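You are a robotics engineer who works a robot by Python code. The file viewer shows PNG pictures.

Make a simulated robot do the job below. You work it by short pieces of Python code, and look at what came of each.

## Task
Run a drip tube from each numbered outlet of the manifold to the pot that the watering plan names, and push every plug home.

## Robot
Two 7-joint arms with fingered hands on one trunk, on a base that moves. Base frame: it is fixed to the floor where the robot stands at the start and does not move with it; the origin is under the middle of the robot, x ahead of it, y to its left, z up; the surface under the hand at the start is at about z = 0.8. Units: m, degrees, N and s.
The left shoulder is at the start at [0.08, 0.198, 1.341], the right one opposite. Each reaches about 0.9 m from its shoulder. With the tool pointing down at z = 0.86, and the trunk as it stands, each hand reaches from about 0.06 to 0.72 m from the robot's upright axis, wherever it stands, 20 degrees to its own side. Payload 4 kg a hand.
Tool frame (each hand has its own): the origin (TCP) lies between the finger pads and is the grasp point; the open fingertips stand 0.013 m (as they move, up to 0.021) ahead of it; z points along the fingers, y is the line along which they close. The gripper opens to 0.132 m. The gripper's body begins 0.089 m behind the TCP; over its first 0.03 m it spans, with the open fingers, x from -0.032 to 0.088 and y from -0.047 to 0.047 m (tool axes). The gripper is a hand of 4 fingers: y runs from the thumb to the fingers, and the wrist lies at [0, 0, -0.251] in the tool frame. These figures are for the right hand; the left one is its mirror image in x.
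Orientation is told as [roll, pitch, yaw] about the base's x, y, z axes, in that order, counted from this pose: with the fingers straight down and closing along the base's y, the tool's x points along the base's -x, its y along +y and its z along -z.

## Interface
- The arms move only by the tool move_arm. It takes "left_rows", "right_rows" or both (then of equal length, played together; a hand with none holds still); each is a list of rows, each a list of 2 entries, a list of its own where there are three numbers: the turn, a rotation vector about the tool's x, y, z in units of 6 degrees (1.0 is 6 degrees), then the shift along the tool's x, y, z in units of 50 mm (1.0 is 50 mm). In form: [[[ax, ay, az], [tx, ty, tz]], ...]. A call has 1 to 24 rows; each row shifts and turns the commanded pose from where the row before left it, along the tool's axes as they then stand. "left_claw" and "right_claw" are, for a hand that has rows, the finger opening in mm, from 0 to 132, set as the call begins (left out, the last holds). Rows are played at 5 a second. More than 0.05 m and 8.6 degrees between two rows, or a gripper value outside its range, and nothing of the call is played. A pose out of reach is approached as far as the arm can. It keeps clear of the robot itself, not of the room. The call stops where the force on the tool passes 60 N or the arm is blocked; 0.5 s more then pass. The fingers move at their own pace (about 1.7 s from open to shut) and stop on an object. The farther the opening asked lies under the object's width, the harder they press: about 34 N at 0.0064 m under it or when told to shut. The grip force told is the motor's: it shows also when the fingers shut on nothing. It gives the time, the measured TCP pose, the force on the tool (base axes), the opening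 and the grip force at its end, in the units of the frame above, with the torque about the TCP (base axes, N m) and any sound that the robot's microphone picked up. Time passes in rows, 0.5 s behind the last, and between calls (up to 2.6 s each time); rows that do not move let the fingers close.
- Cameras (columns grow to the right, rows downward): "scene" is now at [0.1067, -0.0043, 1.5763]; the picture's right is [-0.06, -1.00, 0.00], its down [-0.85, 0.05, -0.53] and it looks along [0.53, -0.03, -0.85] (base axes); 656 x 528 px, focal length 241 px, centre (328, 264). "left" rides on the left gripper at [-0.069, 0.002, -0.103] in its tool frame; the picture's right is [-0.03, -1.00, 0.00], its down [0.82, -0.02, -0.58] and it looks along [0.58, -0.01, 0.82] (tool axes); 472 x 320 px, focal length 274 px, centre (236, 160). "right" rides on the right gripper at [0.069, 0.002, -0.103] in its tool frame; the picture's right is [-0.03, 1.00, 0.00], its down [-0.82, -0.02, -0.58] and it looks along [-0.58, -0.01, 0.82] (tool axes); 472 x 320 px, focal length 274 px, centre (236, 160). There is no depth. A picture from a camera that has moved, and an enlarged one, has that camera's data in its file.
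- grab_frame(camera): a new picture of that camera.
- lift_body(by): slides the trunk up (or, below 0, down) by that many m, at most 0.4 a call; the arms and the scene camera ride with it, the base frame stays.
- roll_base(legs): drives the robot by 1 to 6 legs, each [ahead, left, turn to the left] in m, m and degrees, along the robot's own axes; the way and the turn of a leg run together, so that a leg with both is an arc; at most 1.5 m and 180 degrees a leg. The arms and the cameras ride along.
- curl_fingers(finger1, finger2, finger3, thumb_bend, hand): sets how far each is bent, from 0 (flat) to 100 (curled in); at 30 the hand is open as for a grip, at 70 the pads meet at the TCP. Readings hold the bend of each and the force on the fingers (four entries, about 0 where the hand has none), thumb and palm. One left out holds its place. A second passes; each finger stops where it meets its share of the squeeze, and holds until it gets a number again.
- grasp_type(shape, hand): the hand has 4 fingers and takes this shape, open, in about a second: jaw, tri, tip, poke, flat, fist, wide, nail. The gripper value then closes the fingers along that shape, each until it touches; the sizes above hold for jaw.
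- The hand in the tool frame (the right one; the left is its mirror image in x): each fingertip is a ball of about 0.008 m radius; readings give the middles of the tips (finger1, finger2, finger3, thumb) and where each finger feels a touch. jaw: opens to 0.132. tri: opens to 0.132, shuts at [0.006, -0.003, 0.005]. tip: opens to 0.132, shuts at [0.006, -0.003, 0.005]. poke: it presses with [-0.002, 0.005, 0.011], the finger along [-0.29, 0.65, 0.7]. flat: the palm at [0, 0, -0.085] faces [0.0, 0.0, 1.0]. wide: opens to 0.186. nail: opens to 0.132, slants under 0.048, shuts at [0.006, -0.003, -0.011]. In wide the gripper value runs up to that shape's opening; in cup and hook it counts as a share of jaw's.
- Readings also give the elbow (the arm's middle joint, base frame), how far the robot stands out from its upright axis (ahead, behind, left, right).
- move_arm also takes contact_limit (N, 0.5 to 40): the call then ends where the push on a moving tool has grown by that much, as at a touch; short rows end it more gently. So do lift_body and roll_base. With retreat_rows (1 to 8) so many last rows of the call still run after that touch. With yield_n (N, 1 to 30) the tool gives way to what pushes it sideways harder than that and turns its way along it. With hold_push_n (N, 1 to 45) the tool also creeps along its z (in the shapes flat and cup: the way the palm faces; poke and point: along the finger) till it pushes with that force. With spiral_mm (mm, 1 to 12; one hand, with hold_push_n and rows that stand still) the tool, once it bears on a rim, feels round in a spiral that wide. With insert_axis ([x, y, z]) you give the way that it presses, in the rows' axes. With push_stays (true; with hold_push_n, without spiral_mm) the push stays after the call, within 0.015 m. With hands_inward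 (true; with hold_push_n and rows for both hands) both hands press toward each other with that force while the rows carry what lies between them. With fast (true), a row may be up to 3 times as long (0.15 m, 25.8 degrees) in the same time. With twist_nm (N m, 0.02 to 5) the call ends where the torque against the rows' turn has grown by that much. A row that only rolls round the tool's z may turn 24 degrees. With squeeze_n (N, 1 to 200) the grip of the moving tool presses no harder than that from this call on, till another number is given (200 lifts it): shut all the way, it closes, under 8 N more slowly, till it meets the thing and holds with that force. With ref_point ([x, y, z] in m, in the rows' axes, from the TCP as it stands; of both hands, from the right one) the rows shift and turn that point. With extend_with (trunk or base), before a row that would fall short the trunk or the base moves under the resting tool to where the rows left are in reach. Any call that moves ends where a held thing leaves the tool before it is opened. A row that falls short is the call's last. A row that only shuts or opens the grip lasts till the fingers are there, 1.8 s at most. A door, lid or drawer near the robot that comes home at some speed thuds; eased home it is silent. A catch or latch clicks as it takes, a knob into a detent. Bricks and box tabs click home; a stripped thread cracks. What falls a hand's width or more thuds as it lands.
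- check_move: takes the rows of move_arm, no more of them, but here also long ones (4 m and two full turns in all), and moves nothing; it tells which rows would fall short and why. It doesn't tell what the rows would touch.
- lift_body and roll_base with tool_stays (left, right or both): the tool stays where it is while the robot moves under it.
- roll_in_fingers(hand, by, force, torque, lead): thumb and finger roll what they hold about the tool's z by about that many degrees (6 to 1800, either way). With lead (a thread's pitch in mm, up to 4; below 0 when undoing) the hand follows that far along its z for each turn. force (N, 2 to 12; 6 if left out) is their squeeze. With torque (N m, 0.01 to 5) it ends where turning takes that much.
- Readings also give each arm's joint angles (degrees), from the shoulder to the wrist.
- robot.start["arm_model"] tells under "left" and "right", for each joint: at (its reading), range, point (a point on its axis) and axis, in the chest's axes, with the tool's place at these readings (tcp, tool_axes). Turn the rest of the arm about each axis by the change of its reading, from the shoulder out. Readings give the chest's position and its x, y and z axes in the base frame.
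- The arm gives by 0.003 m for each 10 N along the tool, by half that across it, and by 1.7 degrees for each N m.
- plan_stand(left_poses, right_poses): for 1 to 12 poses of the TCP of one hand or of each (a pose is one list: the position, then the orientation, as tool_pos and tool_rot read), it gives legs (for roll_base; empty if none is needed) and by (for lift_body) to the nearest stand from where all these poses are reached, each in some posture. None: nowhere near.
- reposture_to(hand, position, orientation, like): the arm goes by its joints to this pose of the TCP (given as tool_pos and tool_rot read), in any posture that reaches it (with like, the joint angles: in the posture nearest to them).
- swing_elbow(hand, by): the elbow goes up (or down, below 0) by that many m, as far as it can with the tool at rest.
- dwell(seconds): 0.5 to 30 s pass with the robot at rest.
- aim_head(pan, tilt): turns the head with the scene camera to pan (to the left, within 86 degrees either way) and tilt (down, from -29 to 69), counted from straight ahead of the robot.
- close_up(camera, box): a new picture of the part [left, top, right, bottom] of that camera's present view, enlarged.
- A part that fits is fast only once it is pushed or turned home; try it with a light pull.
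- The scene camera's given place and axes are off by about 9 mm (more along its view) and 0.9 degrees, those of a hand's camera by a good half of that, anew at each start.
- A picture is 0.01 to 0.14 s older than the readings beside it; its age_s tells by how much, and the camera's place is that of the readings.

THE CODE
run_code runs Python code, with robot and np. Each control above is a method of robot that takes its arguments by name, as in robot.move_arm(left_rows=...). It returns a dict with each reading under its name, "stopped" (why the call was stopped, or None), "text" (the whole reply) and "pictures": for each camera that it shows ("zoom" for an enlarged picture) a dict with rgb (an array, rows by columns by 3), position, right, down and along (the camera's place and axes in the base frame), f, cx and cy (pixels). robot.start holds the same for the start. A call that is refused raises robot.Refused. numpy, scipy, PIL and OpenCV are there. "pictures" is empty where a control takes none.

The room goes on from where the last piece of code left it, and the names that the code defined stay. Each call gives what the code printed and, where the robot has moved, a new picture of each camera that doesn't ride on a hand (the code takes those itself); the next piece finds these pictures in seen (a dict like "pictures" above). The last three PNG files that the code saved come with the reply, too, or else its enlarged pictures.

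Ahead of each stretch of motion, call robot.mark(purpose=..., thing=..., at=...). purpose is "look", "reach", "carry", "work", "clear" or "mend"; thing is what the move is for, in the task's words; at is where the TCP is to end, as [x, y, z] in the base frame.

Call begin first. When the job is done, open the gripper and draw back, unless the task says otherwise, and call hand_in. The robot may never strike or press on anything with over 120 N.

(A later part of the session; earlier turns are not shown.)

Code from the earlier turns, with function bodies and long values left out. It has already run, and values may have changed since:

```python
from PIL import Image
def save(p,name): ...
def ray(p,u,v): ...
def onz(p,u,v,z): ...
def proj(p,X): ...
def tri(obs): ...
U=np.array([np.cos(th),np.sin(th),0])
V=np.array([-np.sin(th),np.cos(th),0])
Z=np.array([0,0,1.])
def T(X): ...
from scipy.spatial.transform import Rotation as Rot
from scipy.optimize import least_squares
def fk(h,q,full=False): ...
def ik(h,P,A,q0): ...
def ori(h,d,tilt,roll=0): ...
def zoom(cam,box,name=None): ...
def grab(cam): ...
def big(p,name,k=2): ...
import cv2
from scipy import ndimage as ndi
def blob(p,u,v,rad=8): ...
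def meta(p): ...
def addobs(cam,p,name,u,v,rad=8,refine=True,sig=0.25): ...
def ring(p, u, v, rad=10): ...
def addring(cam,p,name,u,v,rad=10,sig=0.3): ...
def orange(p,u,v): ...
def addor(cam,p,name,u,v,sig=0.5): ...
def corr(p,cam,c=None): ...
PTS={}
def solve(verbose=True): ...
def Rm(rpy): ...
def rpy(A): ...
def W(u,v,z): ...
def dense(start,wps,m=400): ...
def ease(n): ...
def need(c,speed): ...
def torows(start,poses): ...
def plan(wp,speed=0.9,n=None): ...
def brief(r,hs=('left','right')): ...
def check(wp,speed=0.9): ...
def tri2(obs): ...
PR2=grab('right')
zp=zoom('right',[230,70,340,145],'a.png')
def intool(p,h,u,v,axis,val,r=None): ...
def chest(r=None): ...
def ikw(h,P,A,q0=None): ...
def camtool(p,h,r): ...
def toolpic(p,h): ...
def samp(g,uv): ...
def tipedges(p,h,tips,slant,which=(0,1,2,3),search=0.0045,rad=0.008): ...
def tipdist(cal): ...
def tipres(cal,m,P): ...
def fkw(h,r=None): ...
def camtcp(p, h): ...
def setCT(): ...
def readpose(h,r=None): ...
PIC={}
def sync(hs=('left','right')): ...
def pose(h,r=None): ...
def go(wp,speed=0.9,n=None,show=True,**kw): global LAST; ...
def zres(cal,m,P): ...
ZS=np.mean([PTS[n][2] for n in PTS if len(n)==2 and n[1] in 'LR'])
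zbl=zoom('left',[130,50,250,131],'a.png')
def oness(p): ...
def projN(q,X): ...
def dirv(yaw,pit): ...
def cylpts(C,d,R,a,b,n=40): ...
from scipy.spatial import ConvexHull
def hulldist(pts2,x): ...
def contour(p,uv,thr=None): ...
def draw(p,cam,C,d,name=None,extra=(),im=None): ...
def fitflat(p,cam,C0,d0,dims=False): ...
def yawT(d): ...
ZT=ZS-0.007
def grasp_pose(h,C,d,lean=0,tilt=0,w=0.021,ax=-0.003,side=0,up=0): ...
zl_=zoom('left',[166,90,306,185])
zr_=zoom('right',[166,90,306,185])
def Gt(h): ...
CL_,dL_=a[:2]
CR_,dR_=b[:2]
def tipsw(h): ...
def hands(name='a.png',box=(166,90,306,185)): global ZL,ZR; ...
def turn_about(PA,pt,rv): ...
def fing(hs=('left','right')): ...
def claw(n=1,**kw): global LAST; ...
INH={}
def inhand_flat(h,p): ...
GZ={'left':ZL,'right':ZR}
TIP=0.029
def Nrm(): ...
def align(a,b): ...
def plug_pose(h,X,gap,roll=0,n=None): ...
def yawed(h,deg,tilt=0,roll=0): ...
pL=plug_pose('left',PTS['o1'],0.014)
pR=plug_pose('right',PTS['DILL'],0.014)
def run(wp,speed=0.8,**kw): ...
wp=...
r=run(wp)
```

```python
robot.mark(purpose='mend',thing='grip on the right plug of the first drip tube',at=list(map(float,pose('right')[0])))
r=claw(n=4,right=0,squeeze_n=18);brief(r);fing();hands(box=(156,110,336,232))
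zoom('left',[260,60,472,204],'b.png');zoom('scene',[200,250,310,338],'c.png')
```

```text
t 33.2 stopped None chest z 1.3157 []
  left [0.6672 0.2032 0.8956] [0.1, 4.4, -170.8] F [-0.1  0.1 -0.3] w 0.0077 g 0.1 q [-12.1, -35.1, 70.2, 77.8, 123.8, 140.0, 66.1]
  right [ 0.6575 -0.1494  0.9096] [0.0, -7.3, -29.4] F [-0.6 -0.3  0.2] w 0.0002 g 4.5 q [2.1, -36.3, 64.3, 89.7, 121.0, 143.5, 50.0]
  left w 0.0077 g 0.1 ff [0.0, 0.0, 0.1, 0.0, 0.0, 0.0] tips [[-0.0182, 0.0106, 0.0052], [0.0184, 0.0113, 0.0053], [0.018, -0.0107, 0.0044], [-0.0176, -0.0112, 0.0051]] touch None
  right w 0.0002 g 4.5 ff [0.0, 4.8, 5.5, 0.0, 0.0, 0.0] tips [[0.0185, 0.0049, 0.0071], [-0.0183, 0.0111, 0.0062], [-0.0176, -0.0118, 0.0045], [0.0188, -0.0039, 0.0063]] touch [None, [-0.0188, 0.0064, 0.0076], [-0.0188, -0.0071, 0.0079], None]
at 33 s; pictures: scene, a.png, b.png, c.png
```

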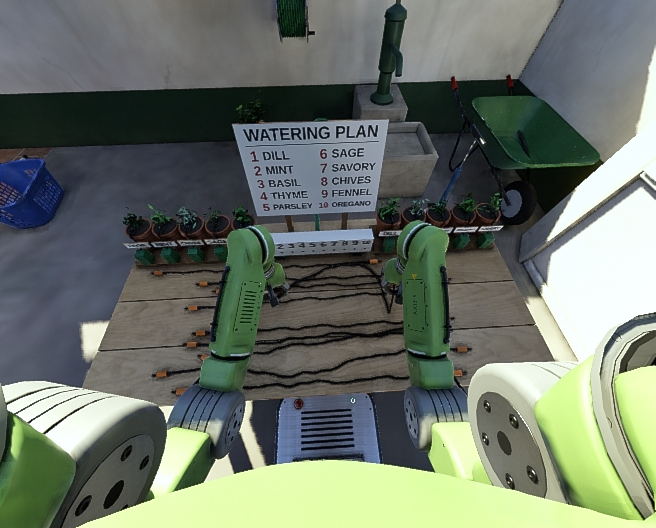

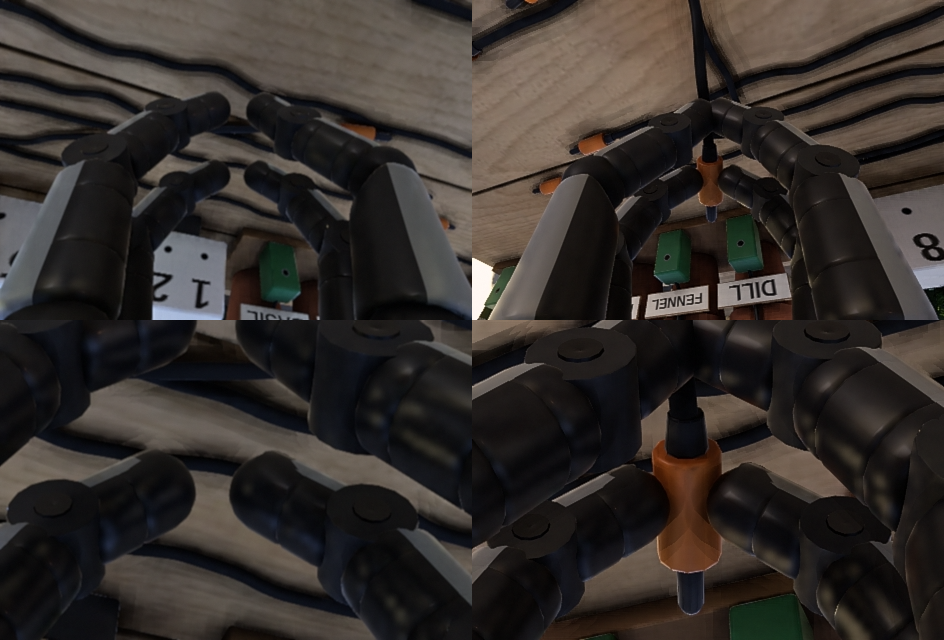

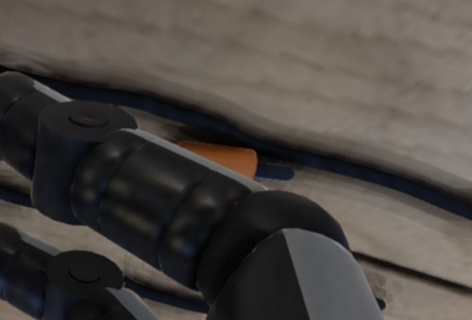

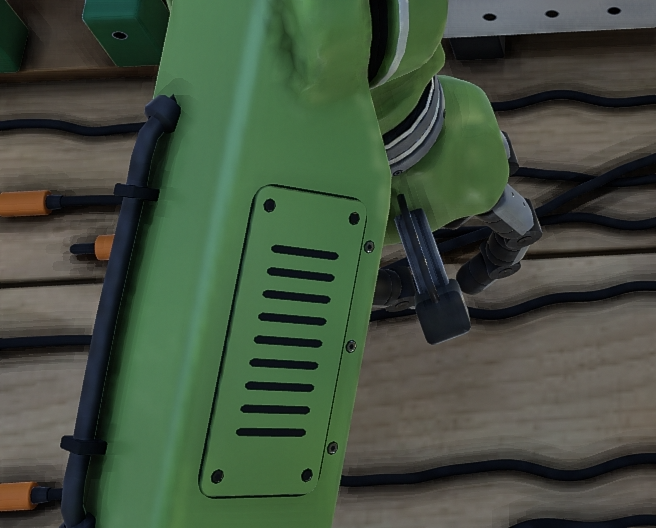

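```python
zb_=zoom('left',[320,105,410,166],'b.png')
c=corr(zb_,'left');cL=corr(PIC['left'],'left')
zq=zoom('left',[260,60,472,204]);cq=corr(zq,'left')
f0=onz(cq,252,163,ZS);t0=onz(cq,293,173,ZS);print(T(f0),T(t0),yawT(t0-f0))
for uv in [(20,72),(120,97),(200,122),(260,148),(330,168),(420,195)]: print('E',T(onz(cq,*uv,ZT+0.003)))
def edgefit(p,cam,model,x0,scale,prior=None,iters=4,search=(7,4,3,3)):
    # model(x)->(C,d); silhouette edges of sleeve (orange) and nipple (dark) are searched along their normals
    q=corr(p,cam);k=p['f']/700;o=oness(p);g=ndi.gaussian_filter(p['rgb'].astype(float).mean(2),0.8);x=np.array(x0,float)
    def outl(x):
        C,d=model(x);s=projN(q,cylpts(C,d,RS0,-LS0/2,LS0/2,48))
        w=C+d*(TIP-RN)-q['position'];w/=np.linalg.norm(w);e1=d-w*(d@w);e1/=np.linalg.norm(e1);e2=np.cross(w,e1);t=np.linspace(-np.pi/2,np.pi/2,17)
        cap=C+d*(TIP-RN)+RN*(np.outer(np.cos(t),e1)+np.outer(np.sin(t),e2));n=projN(q,np.r_[cap,C+d*LS0/2+RN*e2,C+d*LS0/2-RN*e2])
        return s,n
    def along(h,step):
        h=h[ConvexHull(h).vertices];h=np.r_[h,h[:1]];L=np.r_[0,np.cumsum(np.linalg.norm(np.diff(h,axis=0),axis=1))];t=np.arange(0,L[-1],step)
        f=lambda t:np.c_[np.interp(t%L[-1],L,h[:,0]),np.interp(t%L[-1],L,h[:,1])]
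        tg=f(t+1)-f(t-1);tg/=np.linalg.norm(tg,axis=1)[:,None];return f(t),np.c_[tg[:,1],-tg[:,0]]
    for it in range(iters):
        s,n=outl(x);E=[[],[]];sr=search[it]*k;ts=np.linspace(-sr-2,sr+2,41)
        for j,(h,img,sg,thr) in enumerate(((s,o,-1,0.12),(n,g,1,9))):
            for pt,nr in zip(*along(h,3*k)):
                if not(5<pt[0]<g.shape[1]-5 and 5<pt[1]<g.shape[0]-5): continue
                if j==1 and hulldist(s,pt[None])[0]<3*k: continue
                pr=sg*samp(img,pt+np.outer(ts,nr));dd=np.gradient(pr);i=dd.argmax()
                if 2<i<38 and pr[min(i+8,40)]-pr[max(i-8,0)]>thr:
                    w=np.clip(dd-0.5*dd[i],0,None)*(abs(np.arange(41)-i)<8);E[j].append(pt+nr*(ts@w/w.sum()))
        E=[np.array(e).reshape(-1,2) for e in E]
        def f(x):
            s,n=outl(x);r_=np.r_[hulldist(s,E[0]),hulldist(n,E[1])]/k;r_=np.sign(r_)*np.sqrt(np.log1p((r_/0.7)**2))*0.7
            return np.r_[r_,prior(x)] if prior else r_
        sol=least_squares(f,x,x_scale=scale,diff_step=None);x=sol.x
    s,n=outl(x);im=p['rgb'].copy()
    for h in (s,n): cv2.polylines(im,[np.round((h[ConvexHull(h).vertices]-0.5)*16).astype(np.int32)],True,(0,255,0),1,cv2.LINE_AA,4)
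    return x,(len(E[0]),len(E[1]),round(float(np.median(abs(sol.fun))),2)),im
RS0,LS0,RN=0.007,0.025,0.0027
# sizes from the views of plugs lying on the table
ims=[]
for p,cam,C,d in [(zbl,'left',CL_,dL_),(zl_,'left',CL_,dL_),(zp,'right',CR_,dR_),(zr_,'right',CR_,dR_)]:
    C,d,*_=fitflat(p,cam,C,d)
    def model(x):
        global RS0,LS0,RN,TIP
        RS0,LS0,RN,TIP=x[3:7];return np.r_[x[:2],ZS],dirv(x[2],0)
    x,e,im=edgefit(p,cam,model,np.r_[C[:2],np.arctan2(d[1],d[0]),0.007,0.025,0.0027,0.029],[1e-3,1e-3,0.02,1e-3,1e-3,1e-3,1e-3],prior=lambda x:(x[5:]-[0.0027,0.029])/0.003);print(cam,x[3:],e);ims.append(im)
Image.fromarray(np.vstack([np.hstack(ims[:2]),np.hstack(ims[2:])])).save('a.png')
```

```text
[0.6739 0.3224 0.808 ] [0.6725 0.3393 0.808 ] 94.86957281118926
E [0.6714 0.2295 0.804 ]
E [0.6683 0.2657 0.804 ]
E [0.6673 0.2973 0.804 ]
E [0.6691 0.3241 0.804 ]
E [0.6676 0.3541 0.804 ]
E [0.666  0.3952 0.804 ]
Traceback (most recent call last):
  File "code30", line 44, in <module>
    x,e,im=edgefit(p,cam,model,np.r_[C[:2],np.arctan2(d[1],d[0]),0.007,0.025,0.0027,0.029],[1e-3,1e-3,0.02,1e-3,1e-3,1e-3,1e-3],prior=lambda x:(x[5:]-[0.0027,0.029])/0.003);print(cam,x[3:],e);ims.append(im)
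           ~~~~~~~^^^^^^^^^^^^^^^^^^^^^^^^^^^^^^^^^^^^^^^^^^^^^^^^^^^^^^^^^^^^^^^^^^^^^^^^^^^^^^^^^^^^^^^^^^^^^^^^^^^^^^^^^^^^^^^^^^^^^^^^^^^^^^^^^^^^^^^^^^^^^^^^^^^^^^^^^^
  File "code30", line 20, in edgefit
    s,n=outl(x);E=[[],[]];sr=search[it]*k;ts=np.linspace(-sr-2,sr+2,41)
        ~~~~^^^
  File "code30", line 13, in outl
    cap=C+d*(TIP-RN)+RN*(np.outer(np.cos(t),e1)+np.outer(np.sin(t),e2));n=projN(q,np.r_[cap,C+d*LS0/2+RN*e2,C+d*LS0/2-RN*e2])
                                                                                  ~~~~~^^^^^^^^^^^^^^^^^^^^^^^^^^^^^^^^^^^^^
ValueError: all the input arrays must have same number of dimensions, but the array at index 0 has 2 dimension(s) and the array at index 1 has 1 dimension(s)
at 33 s; pictures: b.png
```

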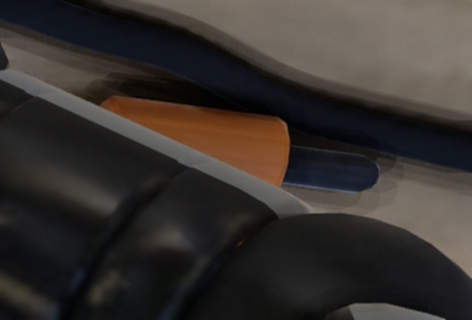

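```python
def edgefit(p,cam,model,x0,scale,prior=None,search=(7,4,3,3)):
    q=corr(p,cam);k=p['f']/700;o=oness(p);g=ndi.gaussian_filter(p['rgb'].astype(float).mean(2),0.8);x=np.array(x0,float)
    def outl(x):
        C,d=model(x);s=projN(q,cylpts(C,d,RS0,-LS0/2,LS0/2,48))
        w=C+d*(TIP-RN)-q['position'];w/=np.linalg.norm(w);e1=d-w*(d@w);e1/=np.linalg.norm(e1);e2=np.cross(w,e1);t=np.linspace(-np.pi/2,np.pi/2,17)
        cap=C+d*(TIP-RN)+RN*(np.outer(np.cos(t),e1)+np.outer(np.sin(t),e2));n=projN(q,np.vstack([cap,C+d*LS0/2+RN*e2,C+d*LS0/2-RN*e2]))
        return s,n
    def along(h,step):
        h=h[ConvexHull(h).vertices];h=np.r_[h,h[:1]];L=np.r_[0,np.cumsum(np.linalg.norm(np.diff(h,axis=0),axis=1))];t=np.arange(0,L[-1],step)
        f=lambda t:np.c_[np.interp(t%L[-1],L,h[:,0]),np.interp(t%L[-1],L,h[:,1])]
        tg=f(t+1)-f(t-1);tg/=np.linalg.norm(tg,axis=1)[:,None];return f(t),np.c_[tg[:,1],-tg[:,0]]
    for sr in search:
        s,n=outl(x);E=[[],[]];sr=sr*k;ts=np.linspace(-sr-2,sr+2,41)
        for j,(h,img,sg,thr) in enumerate(((s,o,-1,0.12),(n,g,1,7))):
            for pt,nr in zip(*along(h,3*k)):
                if not(5<pt[0]<g.shape[1]-5 and 5<pt[1]<g.shape[0]-5): continue
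                if j==1 and hulldist(s,pt[None])[0]<3*k: continue
                pr=sg*samp(img,pt+np.outer(ts,nr));dd=np.gradient(pr);i=dd.argmax()
                if 2<i<38 and pr[min(i+8,40)]-pr[max(i-8,0)]>thr:
                    w=np.clip(dd-0.5*dd[i],0,None)*(abs(np.arange(41)-i)<8);E[j].append(pt+nr*(ts@w/w.sum()))
        E=[np.array(e).reshape(-1,2) for e in E]
        def f(x):
            s,n=outl(x);r_=np.r_[hulldist(s,E[0]),hulldist(n,E[1])]/k;r_=np.sign(r_)*np.sqrt(np.log1p((r_/0.7)**2))*0.7
            return np.r_[r_,prior(x)] if prior else r_
        sol=least_squares(f,x,x_scale=scale);x=sol.x
    s,n=outl(x);im=p['rgb'].copy()
    for h in (s,n): cv2.polylines(im,[np.round((h[ConvexHull(h).vertices]-0.5)*16).astype(np.int32)],True,(0,255,0),1,cv2.LINE_AA,4)
    return x,(len(E[0]),len(E[1]),round(float(np.median(abs(sol.fun))),2)),im
RS0,LS0,RN,TIP=0.007,0.025,0.0027,0.029
ims=[]
for p,cam,C,d in [(zbl,'left',CL_,dL_),(zl_,'left',CL_,dL_),(zp,'right',CR_,dR_),(zr_,'right',CR_,dR_)]:
    C,d,*_=fitflat(p,cam,C,d)
    def model(x):
        global RS0,LS0,RN,TIP
        RS0,LS0,RN,TIP=x[3:7];return np.r_[x[:2],ZS],dirv(x[2],0)
    x,e,im=edgefit(p,cam,model,np.r_[C[:2],np.arctan2(d[1],d[0]),0.007,0.025,0.0027,0.029],[1e-3,1e-3,0.02,1e-3,1e-3,1e-3,1e-3],prior=lambda x:(x[5:]-[0.0027,0.029])/0.003);print(cam,(x[3:]*1000).round(2),e);ims.append(im)
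Image.fromarray(np.vstack([np.hstack(ims[:2]),np.hstack(ims[2:])])).save('a.png')
```

```text
left [ 7.24 25.72  2.53 28.96] (66, 20, 0.22)
left [ 6.45 25.66  2.5  29.  ] (72, 8, 0.25)
right [ 6.57 26.53  2.58 29.22] (34, 19, 0.14)
right [ 6.49 25.56  2.68 29.  ] (55, 2, 0.16)
at 33 s; pictures: a.png
```

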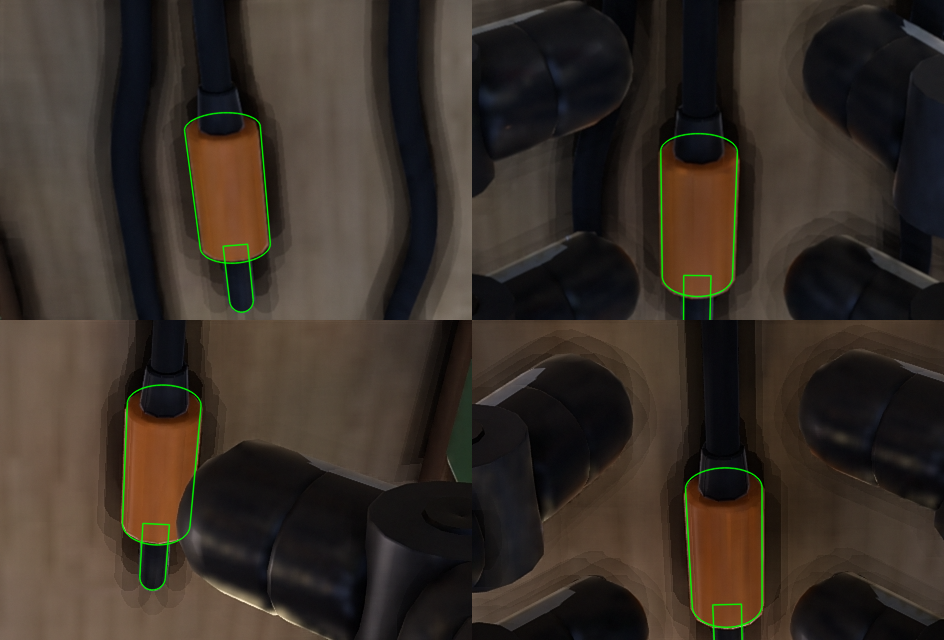

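```python
RS0,LS0,RN,TIP=0.0065,0.0258,0.00255,0.029;RS,LS=0.0068,0.0258
ZT=ZS-0.0065
BOX=(161,135,311,237)
def inhand(h,p=None,zp=0.0065,zs=0.002,verbose=True):
    p=p or zoom(h,BOX);P,A=camtcp(p,h);sg=-1. if h=='right' else 1.
    def tl(x): return np.array([sg*x[0],x[1],x[2]]),np.array([sg*np.cos(x[3])*np.cos(x[4]),np.sin(x[3])*np.cos(x[4]),np.sin(x[4])])
    def model(x): C,d=tl(x);return P+A@C,A@d
    q=corr(p,h);c,m=contour(p,proj(q,P+A@np.array([sg*0.027,0,0.006])))
    def f(x):
        C,d=model(np.r_[x[:2],zp,x[2],0]);return hulldist(projN(q,cylpts(C,d,RS,-LS/2,LS/2)),c)+0.5
    s=least_squares(f,[0.021,0,0],x_scale=[1e-3,1e-3,0.03],loss='cauchy',f_scale=2)
    x,e,im=edgefit(p,h,model,np.r_[s.x[:2],zp,s.x[2],0],[1e-3,1e-3,1e-3,0.02,0.02],prior=lambda x:np.r_[(x[2]-zp)/zs,x[4]/0.15],search=(9,6,4,3,3))
    INH[h]=tl(x)
    if verbose: print(' ',h,'in hand: ahead,y,z mm',(x[:3]*1000).round(1),'yaw,nose-down deg',np.degrees(x[3:]).round(1),e)
    return im
im=inhand('right');
im2=inhand('left',GZ['left']);im3=inhand('right',GZ['right']);inhand('right')
Image.fromarray(np.hstack([im,im2,im3])).save('b.png')
CB=f0-0.013*(t0-f0)/np.linalg.norm(t0-f0);dB=(t0-f0)/np.linalg.norm(t0-f0)
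gL=grasp_pose('left',CB,dB,0,-1)
pR=plug_pose('right',PTS['DILL'],0.014)
wp={'left':[(W(0.675,0.255,0.875),yawed('left',65)),(gL[0]+0.03*Z+0.003*U,gL[1])],'right':[(W(0.715,-0.174,0.875),yawed('right',-4,2)),pR]}
robot.mark(purpose='mend',thing='fallen left plug, and the right plug to the DILL pot',at=list(map(float,wp['left'][-1][0])))
r=run(wp,left_claw=22)
if r: fing();hands(box=BOX);Image.fromarray(inhand('right')).save('c.png')
```

```text
right in hand: ahead,y,z mm [20.3 -0.3  8.1] yaw,nose-down deg [ 0.3 -0.3] (68, 21, 0.44)
  left in hand: ahead,y,z mm [21.3 -0.9  6.4] yaw,nose-down deg [-1.6 -1.4] (63, 27, 0.38)
  right in hand: ahead,y,z mm [21.2  0.3  6.1] yaw,nose-down deg [-0.1 -2.2] (67, 22, 0.34)
  right in hand: ahead,y,z mm [20.3 -0.3  8.1] yaw,nose-down deg [ 0.3 -0.2] (69, 20, 0.42)
t 36.4 stopped None chest z 1.3167 []
  left [0.6802 0.2883 0.8457] [0.0, -1.2, -94.6] F [ 0.6 -0.4 -0.1] w 0.0231 g 0.1 q [4.6, -19.9, 47.0, 83.5, 125.0, 143.1, 124.6]
  right [ 0.7724 -0.1822  0.8597] [-0.1, 0.2, -9.5] F [ 0.2 -1.1  0.1] w 0.0002 g 4.8 q [6.8, -2.6, 51.0, 57.2, 130.2, 134.2, 33.2]
   at left [0.6808 0.2881 0.8452] err [ 1.  -0.5  0.1] 0.4 rows 13
   at right [ 0.7732 -0.1838  0.8592] err [-1.   0.5  1.1] 0.1 rows 13
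  left w 0.0231 g 0.1 ff [0.0, 0.0, 0.0, 0.0, 0.0, 0.0] tips [[-0.0183, 0.0188, 0.0055], [0.0176, 0.0194, 0.0047], [0.0182, -0.0188, 0.0054], [-0.018, -0.019, 0.005]] touch None
  right w 0.0002 g 4.8 ff [0.0, 4.5, 4.5, 0.0, 0.0, 0.1] tips [[0.0185, 0.0049, 0.0071], [-0.0183, 0.0111, 0.0062], [-0.0176, -0.0118, 0.0045], [0.0188, -0.0039, 0.0063]] touch [None, [-0.0193, 0.0058, 0.0073], [-0.0189, -0.006, 0.0077], None]
  right in hand: ahead,y,z mm [20.8 -0.2  8.5] yaw,nose-down deg [ 0.4 -5.4] (69, 24, 0.29)
at 37 s; pictures: scene, b.png, a.png, c.png
```

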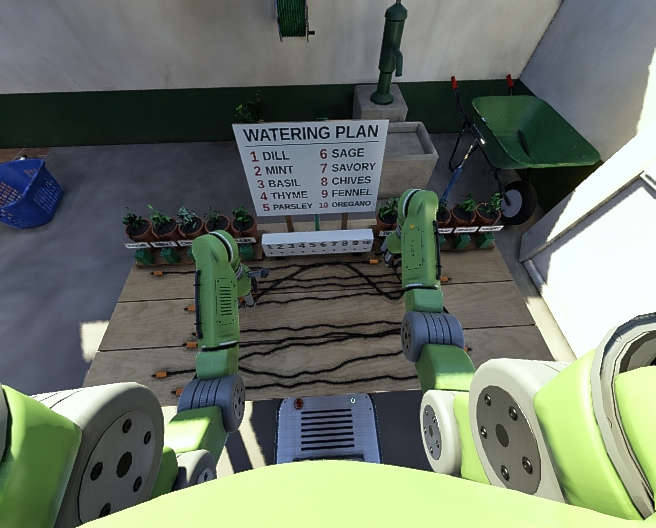

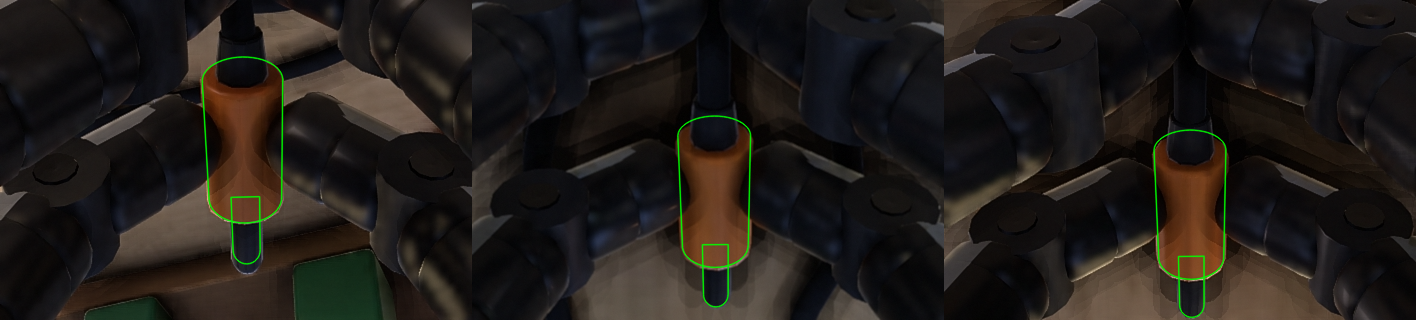

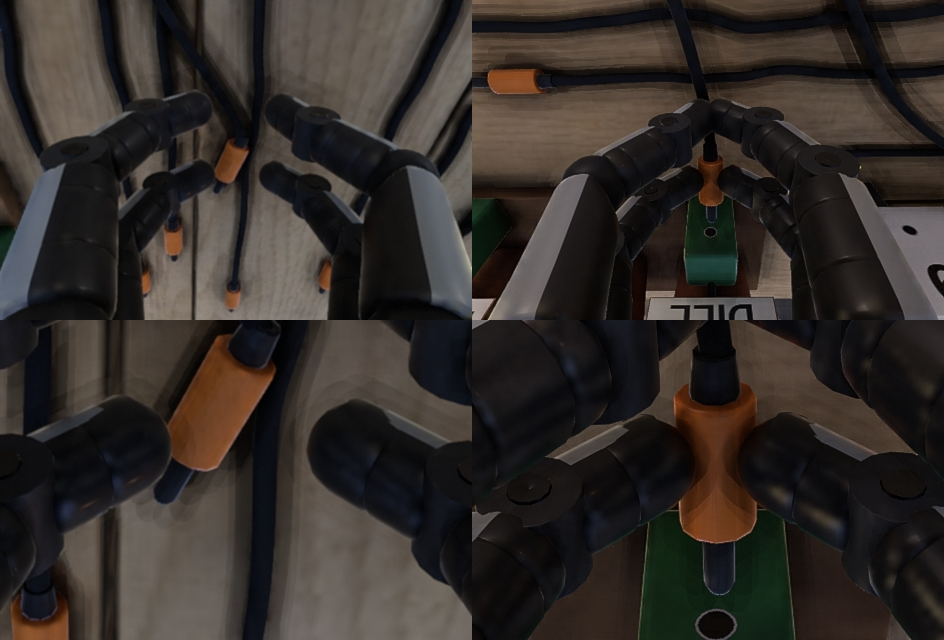

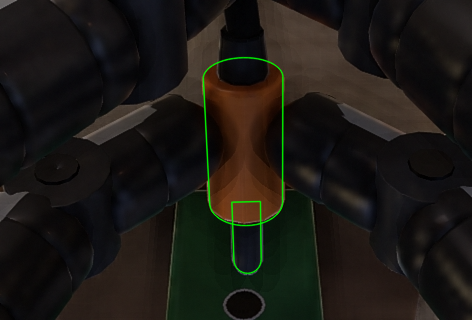

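```python
RH=0.0036
def holefit(p,cam,X,search=(12,6,4)):
    # dark disc in the socket's face; returns its centre in pixels
    q=corr(p,cam);n=Nrm();e1=np.cross(Z,n);t=np.linspace(0,2*np.pi,40,endpoint=False);g=ndi.gaussian_filter(p['rgb'].astype(float).mean(2),0.7);k=p['f']/700
    x=np.array([0,0,RH])
    circ=lambda x,tt: X+e1*x[0]+Z*x[1]+x[2]*(np.outer(np.cos(tt),e1)+np.outer(np.sin(tt),Z))
    for sr in search:
        pts=projN(q,circ(x,t));tg=np.roll(pts,-1,0)-np.roll(pts,1,0);nr=np.c_[tg[:,1],-tg[:,0]];nr/=np.linalg.norm(nr,axis=1)[:,None];nr*=np.sign(((pts-pts.mean(0))*nr).sum())
        ts=np.linspace(-sr*k-1,sr*k+1,61);E=[]
        for pt,m in zip(pts,nr):
            pr=samp(g,pt+np.outer(ts,m));dd=np.gradient(pr);i=dd.argmax()
            if 2<i<58 and pr[i:i+12].max()-pr[max(i-12,0):i].min()>12:
                w=np.clip(dd-0.5*dd[i],0,None)*(abs(np.arange(61)-i)<10);E.append(pt+m*(ts@w/w.sum()))
        E=np.array(E)
        if len(E)<10: return None
        s=least_squares(lambda x:np.r_[hulldist(projN(q,circ(x,t)),E),(x[2]-RH)/0.0003],x,x_scale=1e-3,loss='cauchy',f_scale=0.5);x=s.x
    c=X+e1*x[0]+Z*x[1];return proj(q,c),c,x,len(E),float(np.median(abs(s.fun)))
def seehole(h,name,add=True,half=30):
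    uv=proj(corr(PIC[h],h),PTS[name]);b=[uv[0]-half*1.475,uv[1]-half,uv[0]+half*1.475,uv[1]+half]
    b=np.array(b)+np.array([1,0,1,0])*(max(0,-b[0])-max(0,b[2]-472))+np.array([0,1,0,1])*(max(0,-b[1])-max(0,b[3]-320))
    p=zoom(h,b);f=holefit(p,h,PTS[name])
    if f is None: print('  hole',name,'not found');return None,p['rgb']
    print('  hole',name,'offset left,up, radius mm',(f[2]*1000).round(2),f[3],round(f[4],2))
    if add and f[3]>=24 and f[4]<0.8: addobs(h,p,name,*f[0],refine=False,sig=0.5)
    im=p['rgb'].copy();cv2.drawMarker(im,(int(f[0][0]),int(f[0][1])),(255,0,255),cv2.MARKER_CROSS,9,1)
    return f[1],im
X,im=seehole('right','DILL');X2,im2=seehole('right','o10')
s=solve()
def flat(h,C0,d0,p=None):
    if p is None:
        uv=proj(corr(PIC[h],h),C0);b=np.array([uv[0]-75,uv[1]-46,uv[0]+75,uv[1]+56])
        b=b+np.array([1,0,1,0])*(max(0,-b[0])-max(0,b[2]-472))+np.array([0,1,0,1])*(max(0,-b[1])-max(0,b[3]-320));p=zoom(h,b)
    C,d,*_=fitflat(p,h,C0,d0)
    x,e,im=edgefit(p,h,lambda x:(np.r_[x[:2],ZS],dirv(x[2],0)),np.r_[C[:2],np.arctan2(d[1],d[0])],[1e-3,1e-3,0.02],search=(6,4,3))
    C,d=np.r_[x[:2],ZS],dirv(x[2],0);print('  plug',T(C),round(yawT(d),1),e);return C,d,im
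CB,dB,im3=flat('left',CB,dirv(np.radians(60),0))
Image.fromarray(np.hstack([im,im2,im3])).save('a.png')
c=corr(PIC['left'],'left')
for uv in [(260,20),(256,90),(250,140),(243,190),(238,240)]: print('E',T(onz(c,*uv,ZT+0.003)))
for uv in [(160,10),(205,75),(232,118)]: print('B',T(onz(c,*uv,ZT+0.005)))
print('D',T(onz(c,165,60,ZT+0.003)),T(onz(c,172,160,ZT+0.003)))
```

```text
hole DILL offset left,up, radius mm [-0.4  -0.43  3.56] 40 0.23
  hole o10 not found
rms 0.4529549862544519 max 2.6542493321984324
scene [ 4.  -0.2 10. ] [-0.7 -0.1 -0.3] sd [2.2 2.1 1.6]
left [ 1.8  1.7 -1.9] [ 0.58 -0.96  0.13] sd [0.9 0.5 0.3]
right [-1.  -2.8 -3.9] [-0.45 -0.25 -0.55] sd [0.2 0.3 0.4]
man [0.8352 0.0661 0.8494] -9.090403996269991 0.036069305454095535 sd [0.0006 0.0003 0.0008 0.0017 0.0001]
AL [0.8001 0.6259 0.8077]
AR [ 0.804  -0.1303  0.8077]
BASIL [0.8324 0.3159 0.8502]
BL [0.784  0.2854 0.8077]
BR [ 0.7888 -0.4712  0.8077]
CHIVES [0.8319 0.4915 0.8498]
CL [0.7491 0.4611 0.8078]
DILL [ 0.8377 -0.1846  0.8493]
DL [0.7188 0.4002 0.8078]
DR [ 0.7232 -0.3578  0.8078]
EL [0.6643 0.4768 0.8077]
FENNEL [ 0.8381 -0.2722  0.8493]
MINT [0.8314 0.5795 0.8499]
OREGANO [ 0.8387 -0.4489  0.8496]
PARSLEY [ 0.8381 -0.3606  0.8496]
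SAGE [0.8321 0.4036 0.8497]
SAVORY [ 0.8393 -0.5372  0.8496]
THYME [0.8307 0.6671 0.8499]
  plug [0.6825 0.3186 0.808 ] 69.7 (62, 27, 0.52)
E [0.6752 0.2376 0.8045]
E [0.6722 0.2722 0.8045]
E [0.6714 0.304  0.8045]
E [0.6711 0.3441 0.8045]
E [0.6692 0.3961 0.8045]
B [0.7227 0.238  0.8065]
B [0.7005 0.2662 0.8065]
B [0.6839 0.2895 0.8065]
D [0.7218 0.2612 0.8045] [0.7199 0.3241 0.8045]
at 37 s; pictures: a.png
```

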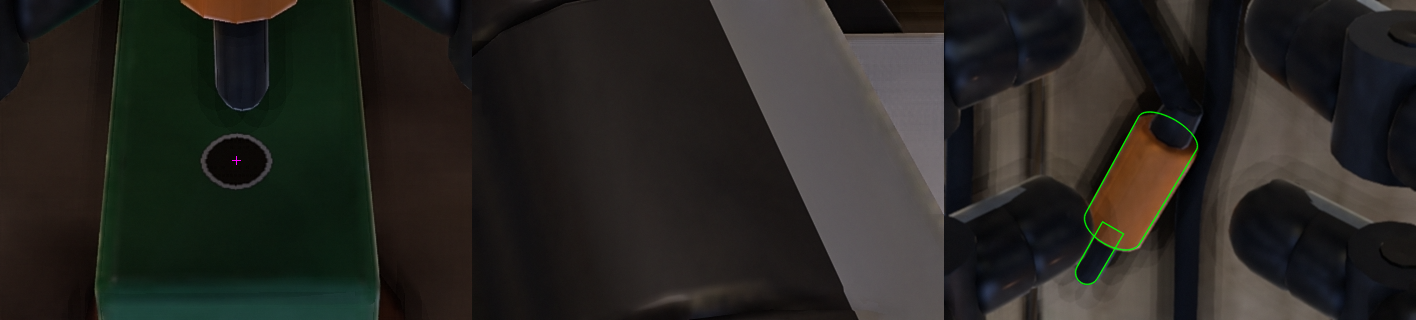

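```python
def tipof(h):
    P,A=pose(h);C,d=INH[h];return P+A@(C+d*TIP),A@d
def rel(h,X):
    t,d=tipof(h);n=Nrm();l=np.cross(Z,n);print('  tip in, left, up mm',(np.array([(t-X)@n,(t-X)@l,(t-X)[2]])*1000).round(1),'yaw,up deg',np.degrees([np.arcsin(d@l),np.arcsin(d[2])]).round(1))
HX={'DILL':X}
rel('right',X)
robot.mark(purpose='work',thing='plug into the DILL socket',at=list(map(float,plug_pose('right',X,-0.016)[0])))
r=go({'right':[plug_pose('right',X,0.003)]},n=3)
im=inhand('right');rel('right',X)
r=go({'right':[plug_pose('right',X,-0.018)]},n=7,contact_limit=6)
print(r['text'].split('\n')[-3:]);fing(('right',))
im2=inhand('right');rel('right',X)
Image.fromarray(np.hstack([im,im2,zoom('right',BOX)['rgb']])).save('a.png')
```

```text
tip in, left, up mm [-14.6   1.    3.8] yaw,up deg [0.  5.2]
t 37.9 stopped None chest z 1.3151 []
  right [ 0.7845 -0.1832  0.8606] [-0.3, 5.4, -9.4] F [-0.1 -0.5  0.3] w 0.0002 g 4.7 q [6.4, 5.4, 49.1, 48.1, 127.1, 137.5, 31.1]
   at right [ 0.7845 -0.1849  0.8608] err [-1.  -0.2  0.9] 0.3 rows 3
  right in hand: ahead,y,z mm [20.8 -0.2  8.5] yaw,nose-down deg [ 0.4 -4. ] (67, 14, 0.25)
  tip in, left, up mm [-4.  -0.2  0.4] yaw,up deg [ 0.1 -1.1]
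t 40.1 stopped None chest z 1.3151 []
  right [ 0.8072 -0.1825  0.8581] [0.3, 4.5, -9.4] F [-0.2  0.1  0. ] w 0.0002 g 15.2 q [6.2, 11.5, 43.9, 45.9, 130.2, 133.8, 33.9]
   at right [ 0.8073 -0.1839  0.8581] err [ 1.   0.6 -1.3] 0.5 rows 7
['chest position: [0.2602, 0.0248, 1.3151]', 'chest axes: [[0.9858, -0.1682, -0.0023], [0.1682, 0.9858, 0.0001], [0.0022, -0.0005, 1.0]]', 'head pan, tilt: [-3.3, 58.1]']
  right w 0.0002 g 15.2 ff [0.1, 0.0, 0.1, 0.0, 0.1, 0.0] tips [[0.0176, 0.005, 0.0054], [-0.0178, 0.0044, 0.0028], [-0.0173, -0.0055, 0.0031], [0.019, -0.0032, 0.005]] touch None
  right in hand: ahead,y,z mm [20.7  1.9  6.7] yaw,nose-down deg [-7.8  4.9] (5, 3, 0.21)
  tip in, left, up mm [18.3 -1.3 -4.2] yaw,up deg [-8.1 -9.3]
at 40 s; pictures: scene, a.png
```

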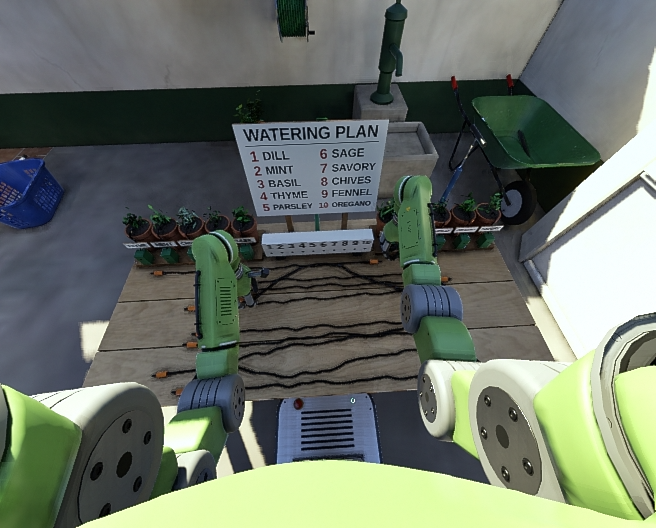

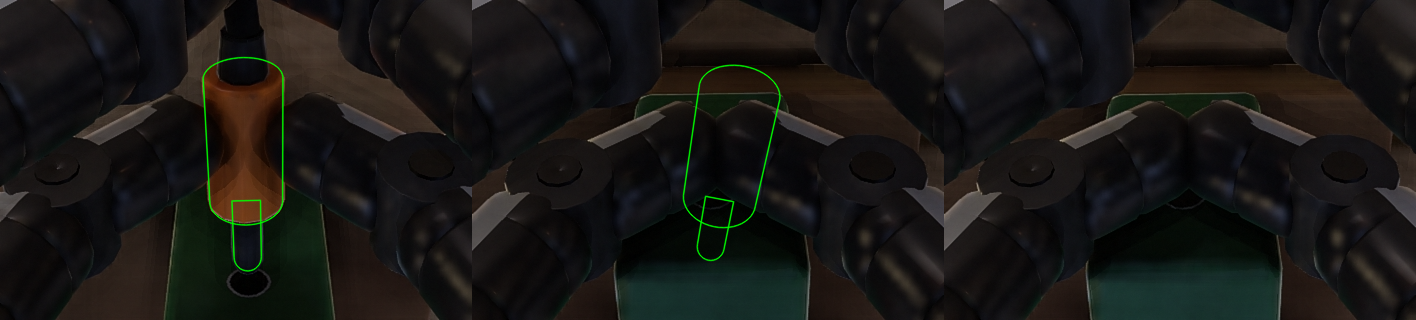

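```python
big(PIC['right'],'a.png');zoom('scene',[330,215,470,327],'b.png');print(r['text'])
```

```text
clock: 40.1
left_tool_pos: [0.7189, 0.1707, 0.8457]
left_tool_rot: [0.0, -1.1, -94.6]
left_contact_force: [-0.4, 0.4, -0.2]
left_wrist_torque: [-0.02, -0.03, 0.02]
left_width: 0.0231
left_grasp_force: 0.0
left_shape: jaw
left_bend: [63.0, 63.0, 63.0, 63.0]
left_finger forces: [0.0, 0.1, 0.0, 0.0, 0.0, 0.0]
left_fingertips: [[-0.0183, 0.0188, 0.0055], [0.0176, 0.0194, 0.0047], [0.0182, -0.0188, 0.0054], [-0.018, -0.019, 0.005]]
left_joint angles: [4.6, -20.0, 47.0, 83.5, 125.0, 143.1, 124.6]
left_elbow: [0.4214, 0.2041, 1.0263]
right_tool_pos: [0.7655, -0.3146, 0.8581]
right_tool_rot: [0.3, 4.5, -9.4]
right_contact_force: [-0.2, 0.1, 0.0]
right_wrist_torque: [-0.01, -0.01, -0.01]
right_width: 0.0002
right_grasp_force: 15.2
right_shape: tip
right_bend: [71.0, 72.0, 71.0, 70.0]
right_finger forces: [0.1, 0.0, 0.1, 0.0, 0.1, 0.0]
right_fingertips: [[0.0176, 0.005, 0.0054], [-0.0178, 0.0044, 0.0028], [-0.0173, -0.0055, 0.0031], [0.019, -0.0032, 0.005]]
right_joint angles: [6.2, 11.5, 43.9, 45.9, 130.2, 133.8, 33.9]
right_elbow: [0.4862, -0.2339, 1.0861]
right joints allow a turn about the tool's z of: [150.0, -220.0]
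trunk travel left (down, up): [-0.726, 0.114]
robot x, y, heading: [0.2587, 0.0249, -9.7]
stands out: [0.64, 0.275, 0.282, 0.31]
chest position: [0.2602, 0.0248, 1.3151]
chest axes: [[0.9858, -0.1682, -0.0023], [0.1682, 0.9858, 0.0001], [0.0022, -0.0005, 1.0]]
head pan, tilt: [-3.3, 58.1]
at 40 s; pictures: a.png, b.png
```

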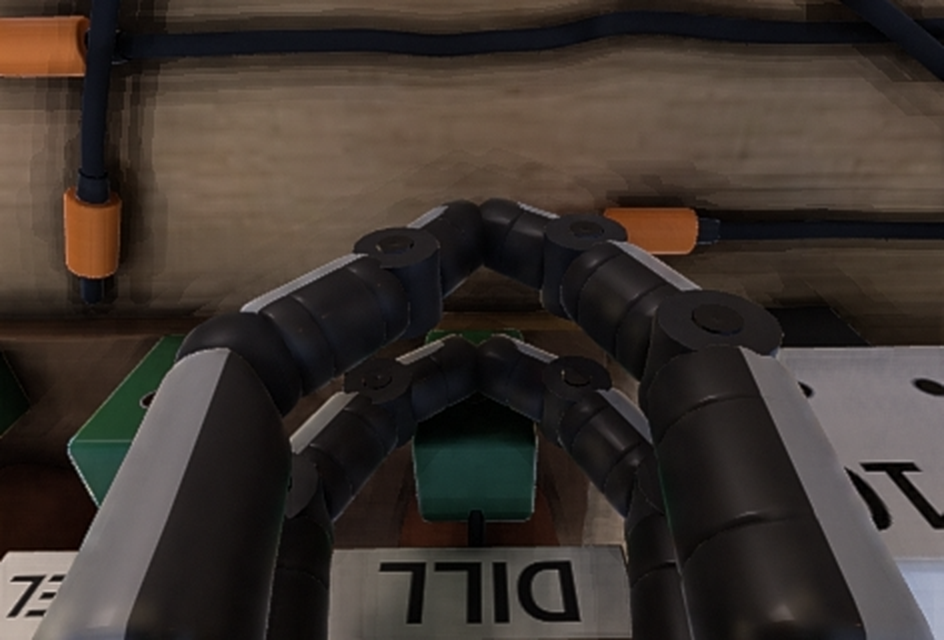

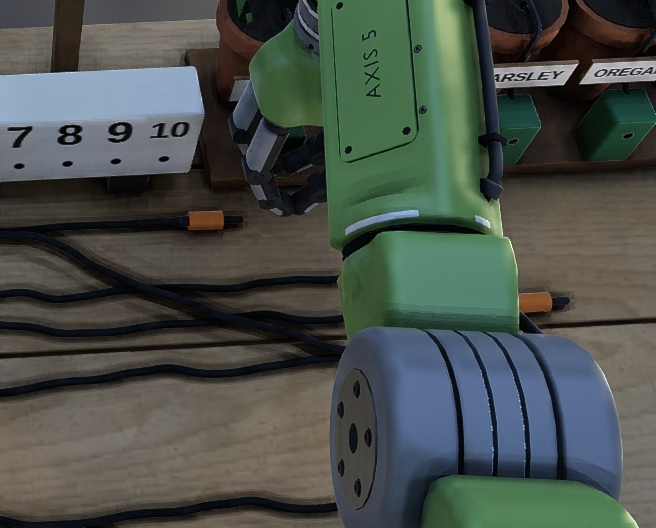

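```python
c=corr(PIC['right'],'right')
CBR,dBR,im=flat('right',onz(c,46,117,ZS),U)
print('C rear end',T(onz(c,87/2,46/2,ZS)),'C tube',T(onz(c,200/2,42/2,ZT+0.003)),T(onz(c,400/2,40/2,ZT+0.003)))
print('B tube',T(onz(c,95/2,150/2,ZS+0.002)),T(onz(c,100/2,20/2,ZS+0.006)))
print('A',T(onz(c,697/2,231/2,ZS)))
Image.fromarray(np.hstack([im,zoom('right',[0,0,150,102])['rgb']])).save('a.png')
zoom('scene',[380,240,520,352],'b.png');zoom('scene',[220,240,400,384],'c.png')
```

```text
plug [ 0.8055 -0.3042  0.808 ] -20.8 (87, 12, 0.53)
C rear end [ 0.7533 -0.2859  0.808 ] C tube [ 0.7531 -0.2574  0.8045] [ 0.7535 -0.2038  0.8045]
B tube [ 0.7797 -0.2925  0.81  ] [ 0.7472 -0.2766  0.814 ]
A [ 0.8075 -0.1157  0.808 ]
at 40 s; pictures: a.png, b.png, c.png
```

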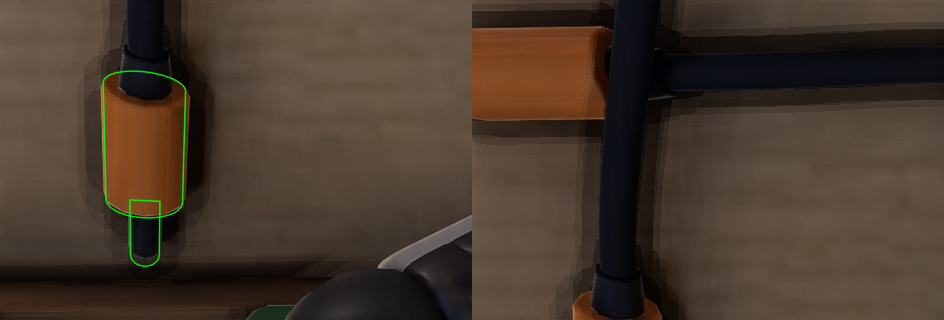

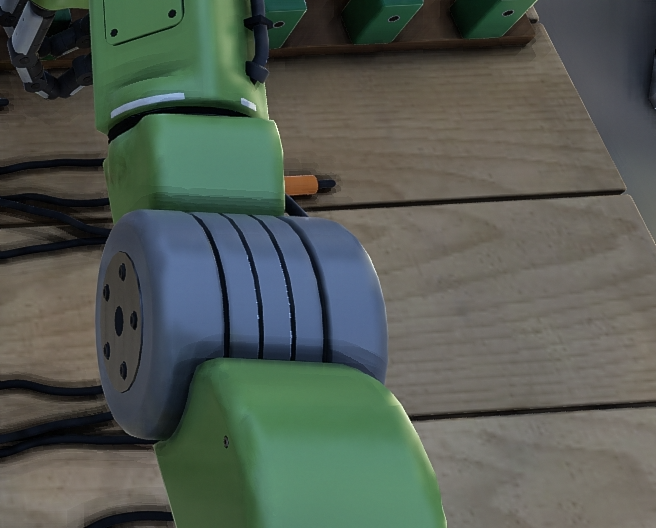

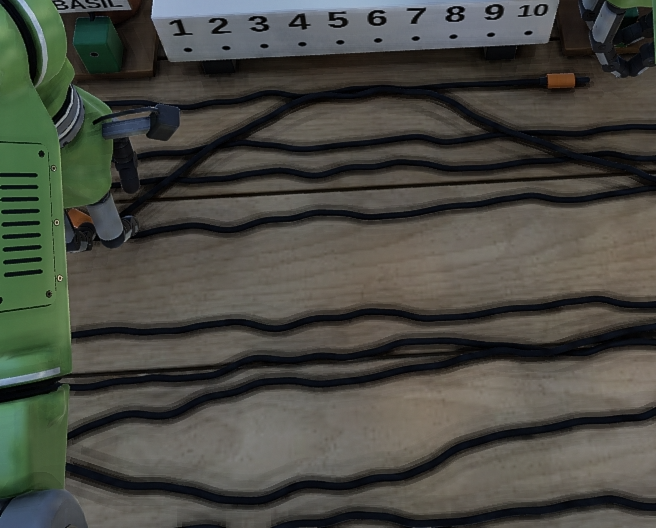

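```python
gR=grasp_pose('right',CBR,dBR,0,0)
robot.mark(purpose='mend',thing='fallen right plug of the first drip tube',at=list(map(float,gR[0])))
hov=(gR[0]+0.05*Z-0.02*U,gR[1])
r=run({'right':[(W(0.782,-0.205,0.865),yawed('right',-4,-2)),hov]},n=6)
LAST=robot.grasp_type(shape='nail',hand='right');sync();fing(('right',))
r=go({'right':[(gR[0]+0.028*Z+0.002*U,gR[1])]},n=7,right_claw=24);fing(('right',));print(r['right_bend'])
big(PIC['right'],'a.png')
```

```text
t 41.8 stopped None chest z 1.3082 []
  right [ 0.7664 -0.2961  0.8647] [0.3, 0.2, -30.6] F [-0.3  0.4 -0.3] w 0.0002 g 17.5 q [21.0, 3.7, 47.1, 56.2, 129.0, 136.2, 38.8]
   at right [ 0.7654 -0.2961  0.8667] err [-0.5  0.5  1.9] 0.4 rows 6
  right w 0.1226 g 0.1 ff [0.0, 0.1, 0.0, 0.1, 0.0, 0.0] tips [[0.0185, 0.0707, 0.0066], [-0.0182, 0.0709, 0.0065], [-0.0177, -0.0678, 0.0074], [0.0187, -0.0709, 0.007]] touch None
t 44.8 stopped None chest z 1.3082 []
  right [ 0.7893 -0.2953  0.8404] [-0.1, -0.2, -30.6] F [0.2 0.8 0. ] w 0.0273 g 0.1 q [19.8, 10.2, 38.8, 53.6, 134.1, 128.1, 45.2]
   at right [ 0.7892 -0.2964  0.8409] err [ 1.3  0.3 -1.9] 0.4 rows 7
  right w 0.0273 g 0.1 ff [0.0, 0.0, 0.0, 0.0, 0.0, 0.0] tips [[0.018, 0.0206, -0.0107], [-0.0179, 0.0218, -0.0108], [-0.0177, -0.0218, -0.0111], [0.0183, -0.0274, -0.0104]] touch None
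[67.0, 67.0, 67.0, 44.0]
at 45 s; pictures: scene, a.png
```

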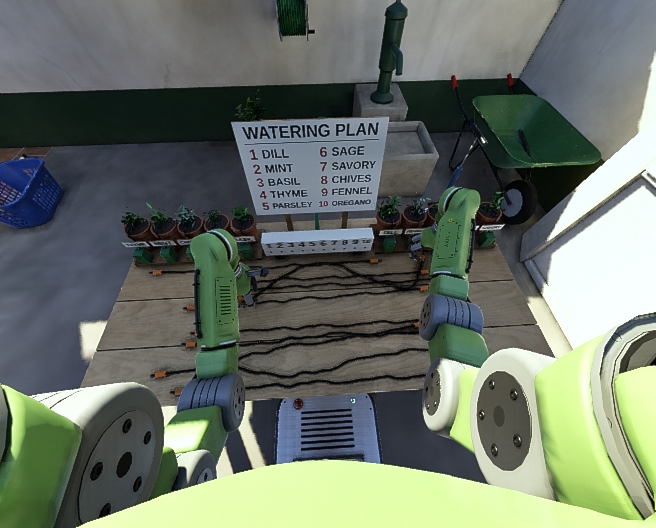

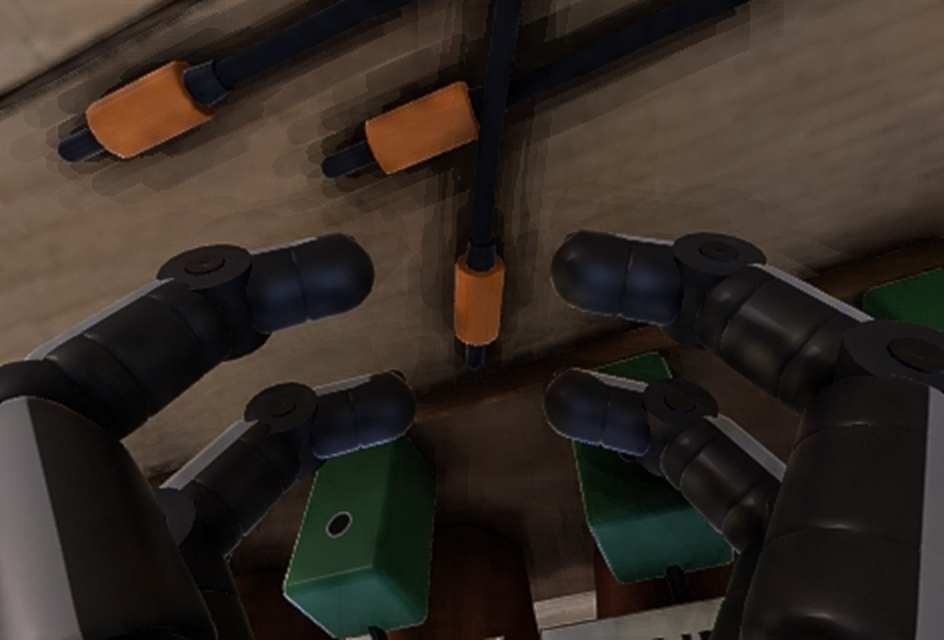

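```python
def intool(p,h,u,v,axis,val):
    o,d=ray(corr(toolpic(p,h),h),u,v);return o+d*(val-o[axis])/d[axis]
for n,uv,x in [('DIP rear',(718,251),0.027),('PIP rear',(915,355),0.028),('DIP front+',(680,402),-0.009),('DIP front-',(281,406),-0.009),('DIP rear-',(203,266),0.027)]: print(n,intool(PIC['right'],'right',uv[0]/2,uv[1]/2,0,x))
for n,uv,x in [('jaw DIP',(672,230),0.027),('jaw PIP',(818,332),0.028),('jaw DIP front',(643,378),-0.009)]: print(n,intool(PR2,'right',uv[0]/2,uv[1]/2,0,x))
def free5(h,C0,d0,p=None,zs=0.002):
    if p is None:
        uv=proj(corr(PIC[h],h),C0);b=np.array([uv[0]-75,uv[1]-46,uv[0]+75,uv[1]+56])
        b=b+np.array([1,0,1,0])*(max(0,-b[0])-max(0,b[2]-472))+np.array([0,1,0,1])*(max(0,-b[1])-max(0,b[3]-320));p=zoom(h,b)
    C,d,*_=fitflat(p,h,C0,d0)
    x,e,im=edgefit(p,h,lambda x:(x[:3],dirv(x[3],x[4])),np.r_[C,np.arctan2(d[1],d[0]),0],[1e-3,1e-3,1e-3,0.02,0.02],prior=lambda x:np.r_[(x[2]-ZS)/zs,x[4]/0.15],search=(8,6,4,3,3))
    C,d=x[:3],dirv(x[3],x[4]);print('  plug',T(C),'yaw',round(yawT(d),1),'up',round(np.degrees(x[4]),1),e);return C,d,im
C5,d5,im=free5('right',CBR,dBR)
Image.fromarray(np.vstack([np.hstack([im,zoom('right',[130,170,230,238])['rgb']]),np.hstack([zoom('right',[260,170,360,238])['rgb'],zoom('right',[260,100,380,181])['rgb']])])).save('a.png')
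c=corr(PIC['right'],'right');CC,dC,_=flat('right',onz(c,211,64,ZS),-V)
```

```text
DIP rear [ 0.027   0.0423 -0.0198]
PIP rear [ 0.028   0.0564 -0.0497]
DIP front+ [-0.009   0.0428 -0.02  ]
DIP front- [-0.009  -0.0422 -0.0201]
DIP rear- [ 0.027  -0.0469 -0.0226]
jaw DIP [ 0.027   0.0367 -0.0115]
jaw PIP [ 0.028   0.0467 -0.0446]
jaw DIP front [-0.009   0.0369 -0.0123]
  plug [ 0.8043 -0.3021  0.8091] yaw -24.5 up -5.0 (57, 13, 0.22)
  plug [ 0.7532 -0.2964  0.808 ] -88.8 (103, 41, 0.58)
at 45 s; pictures: a.png
```

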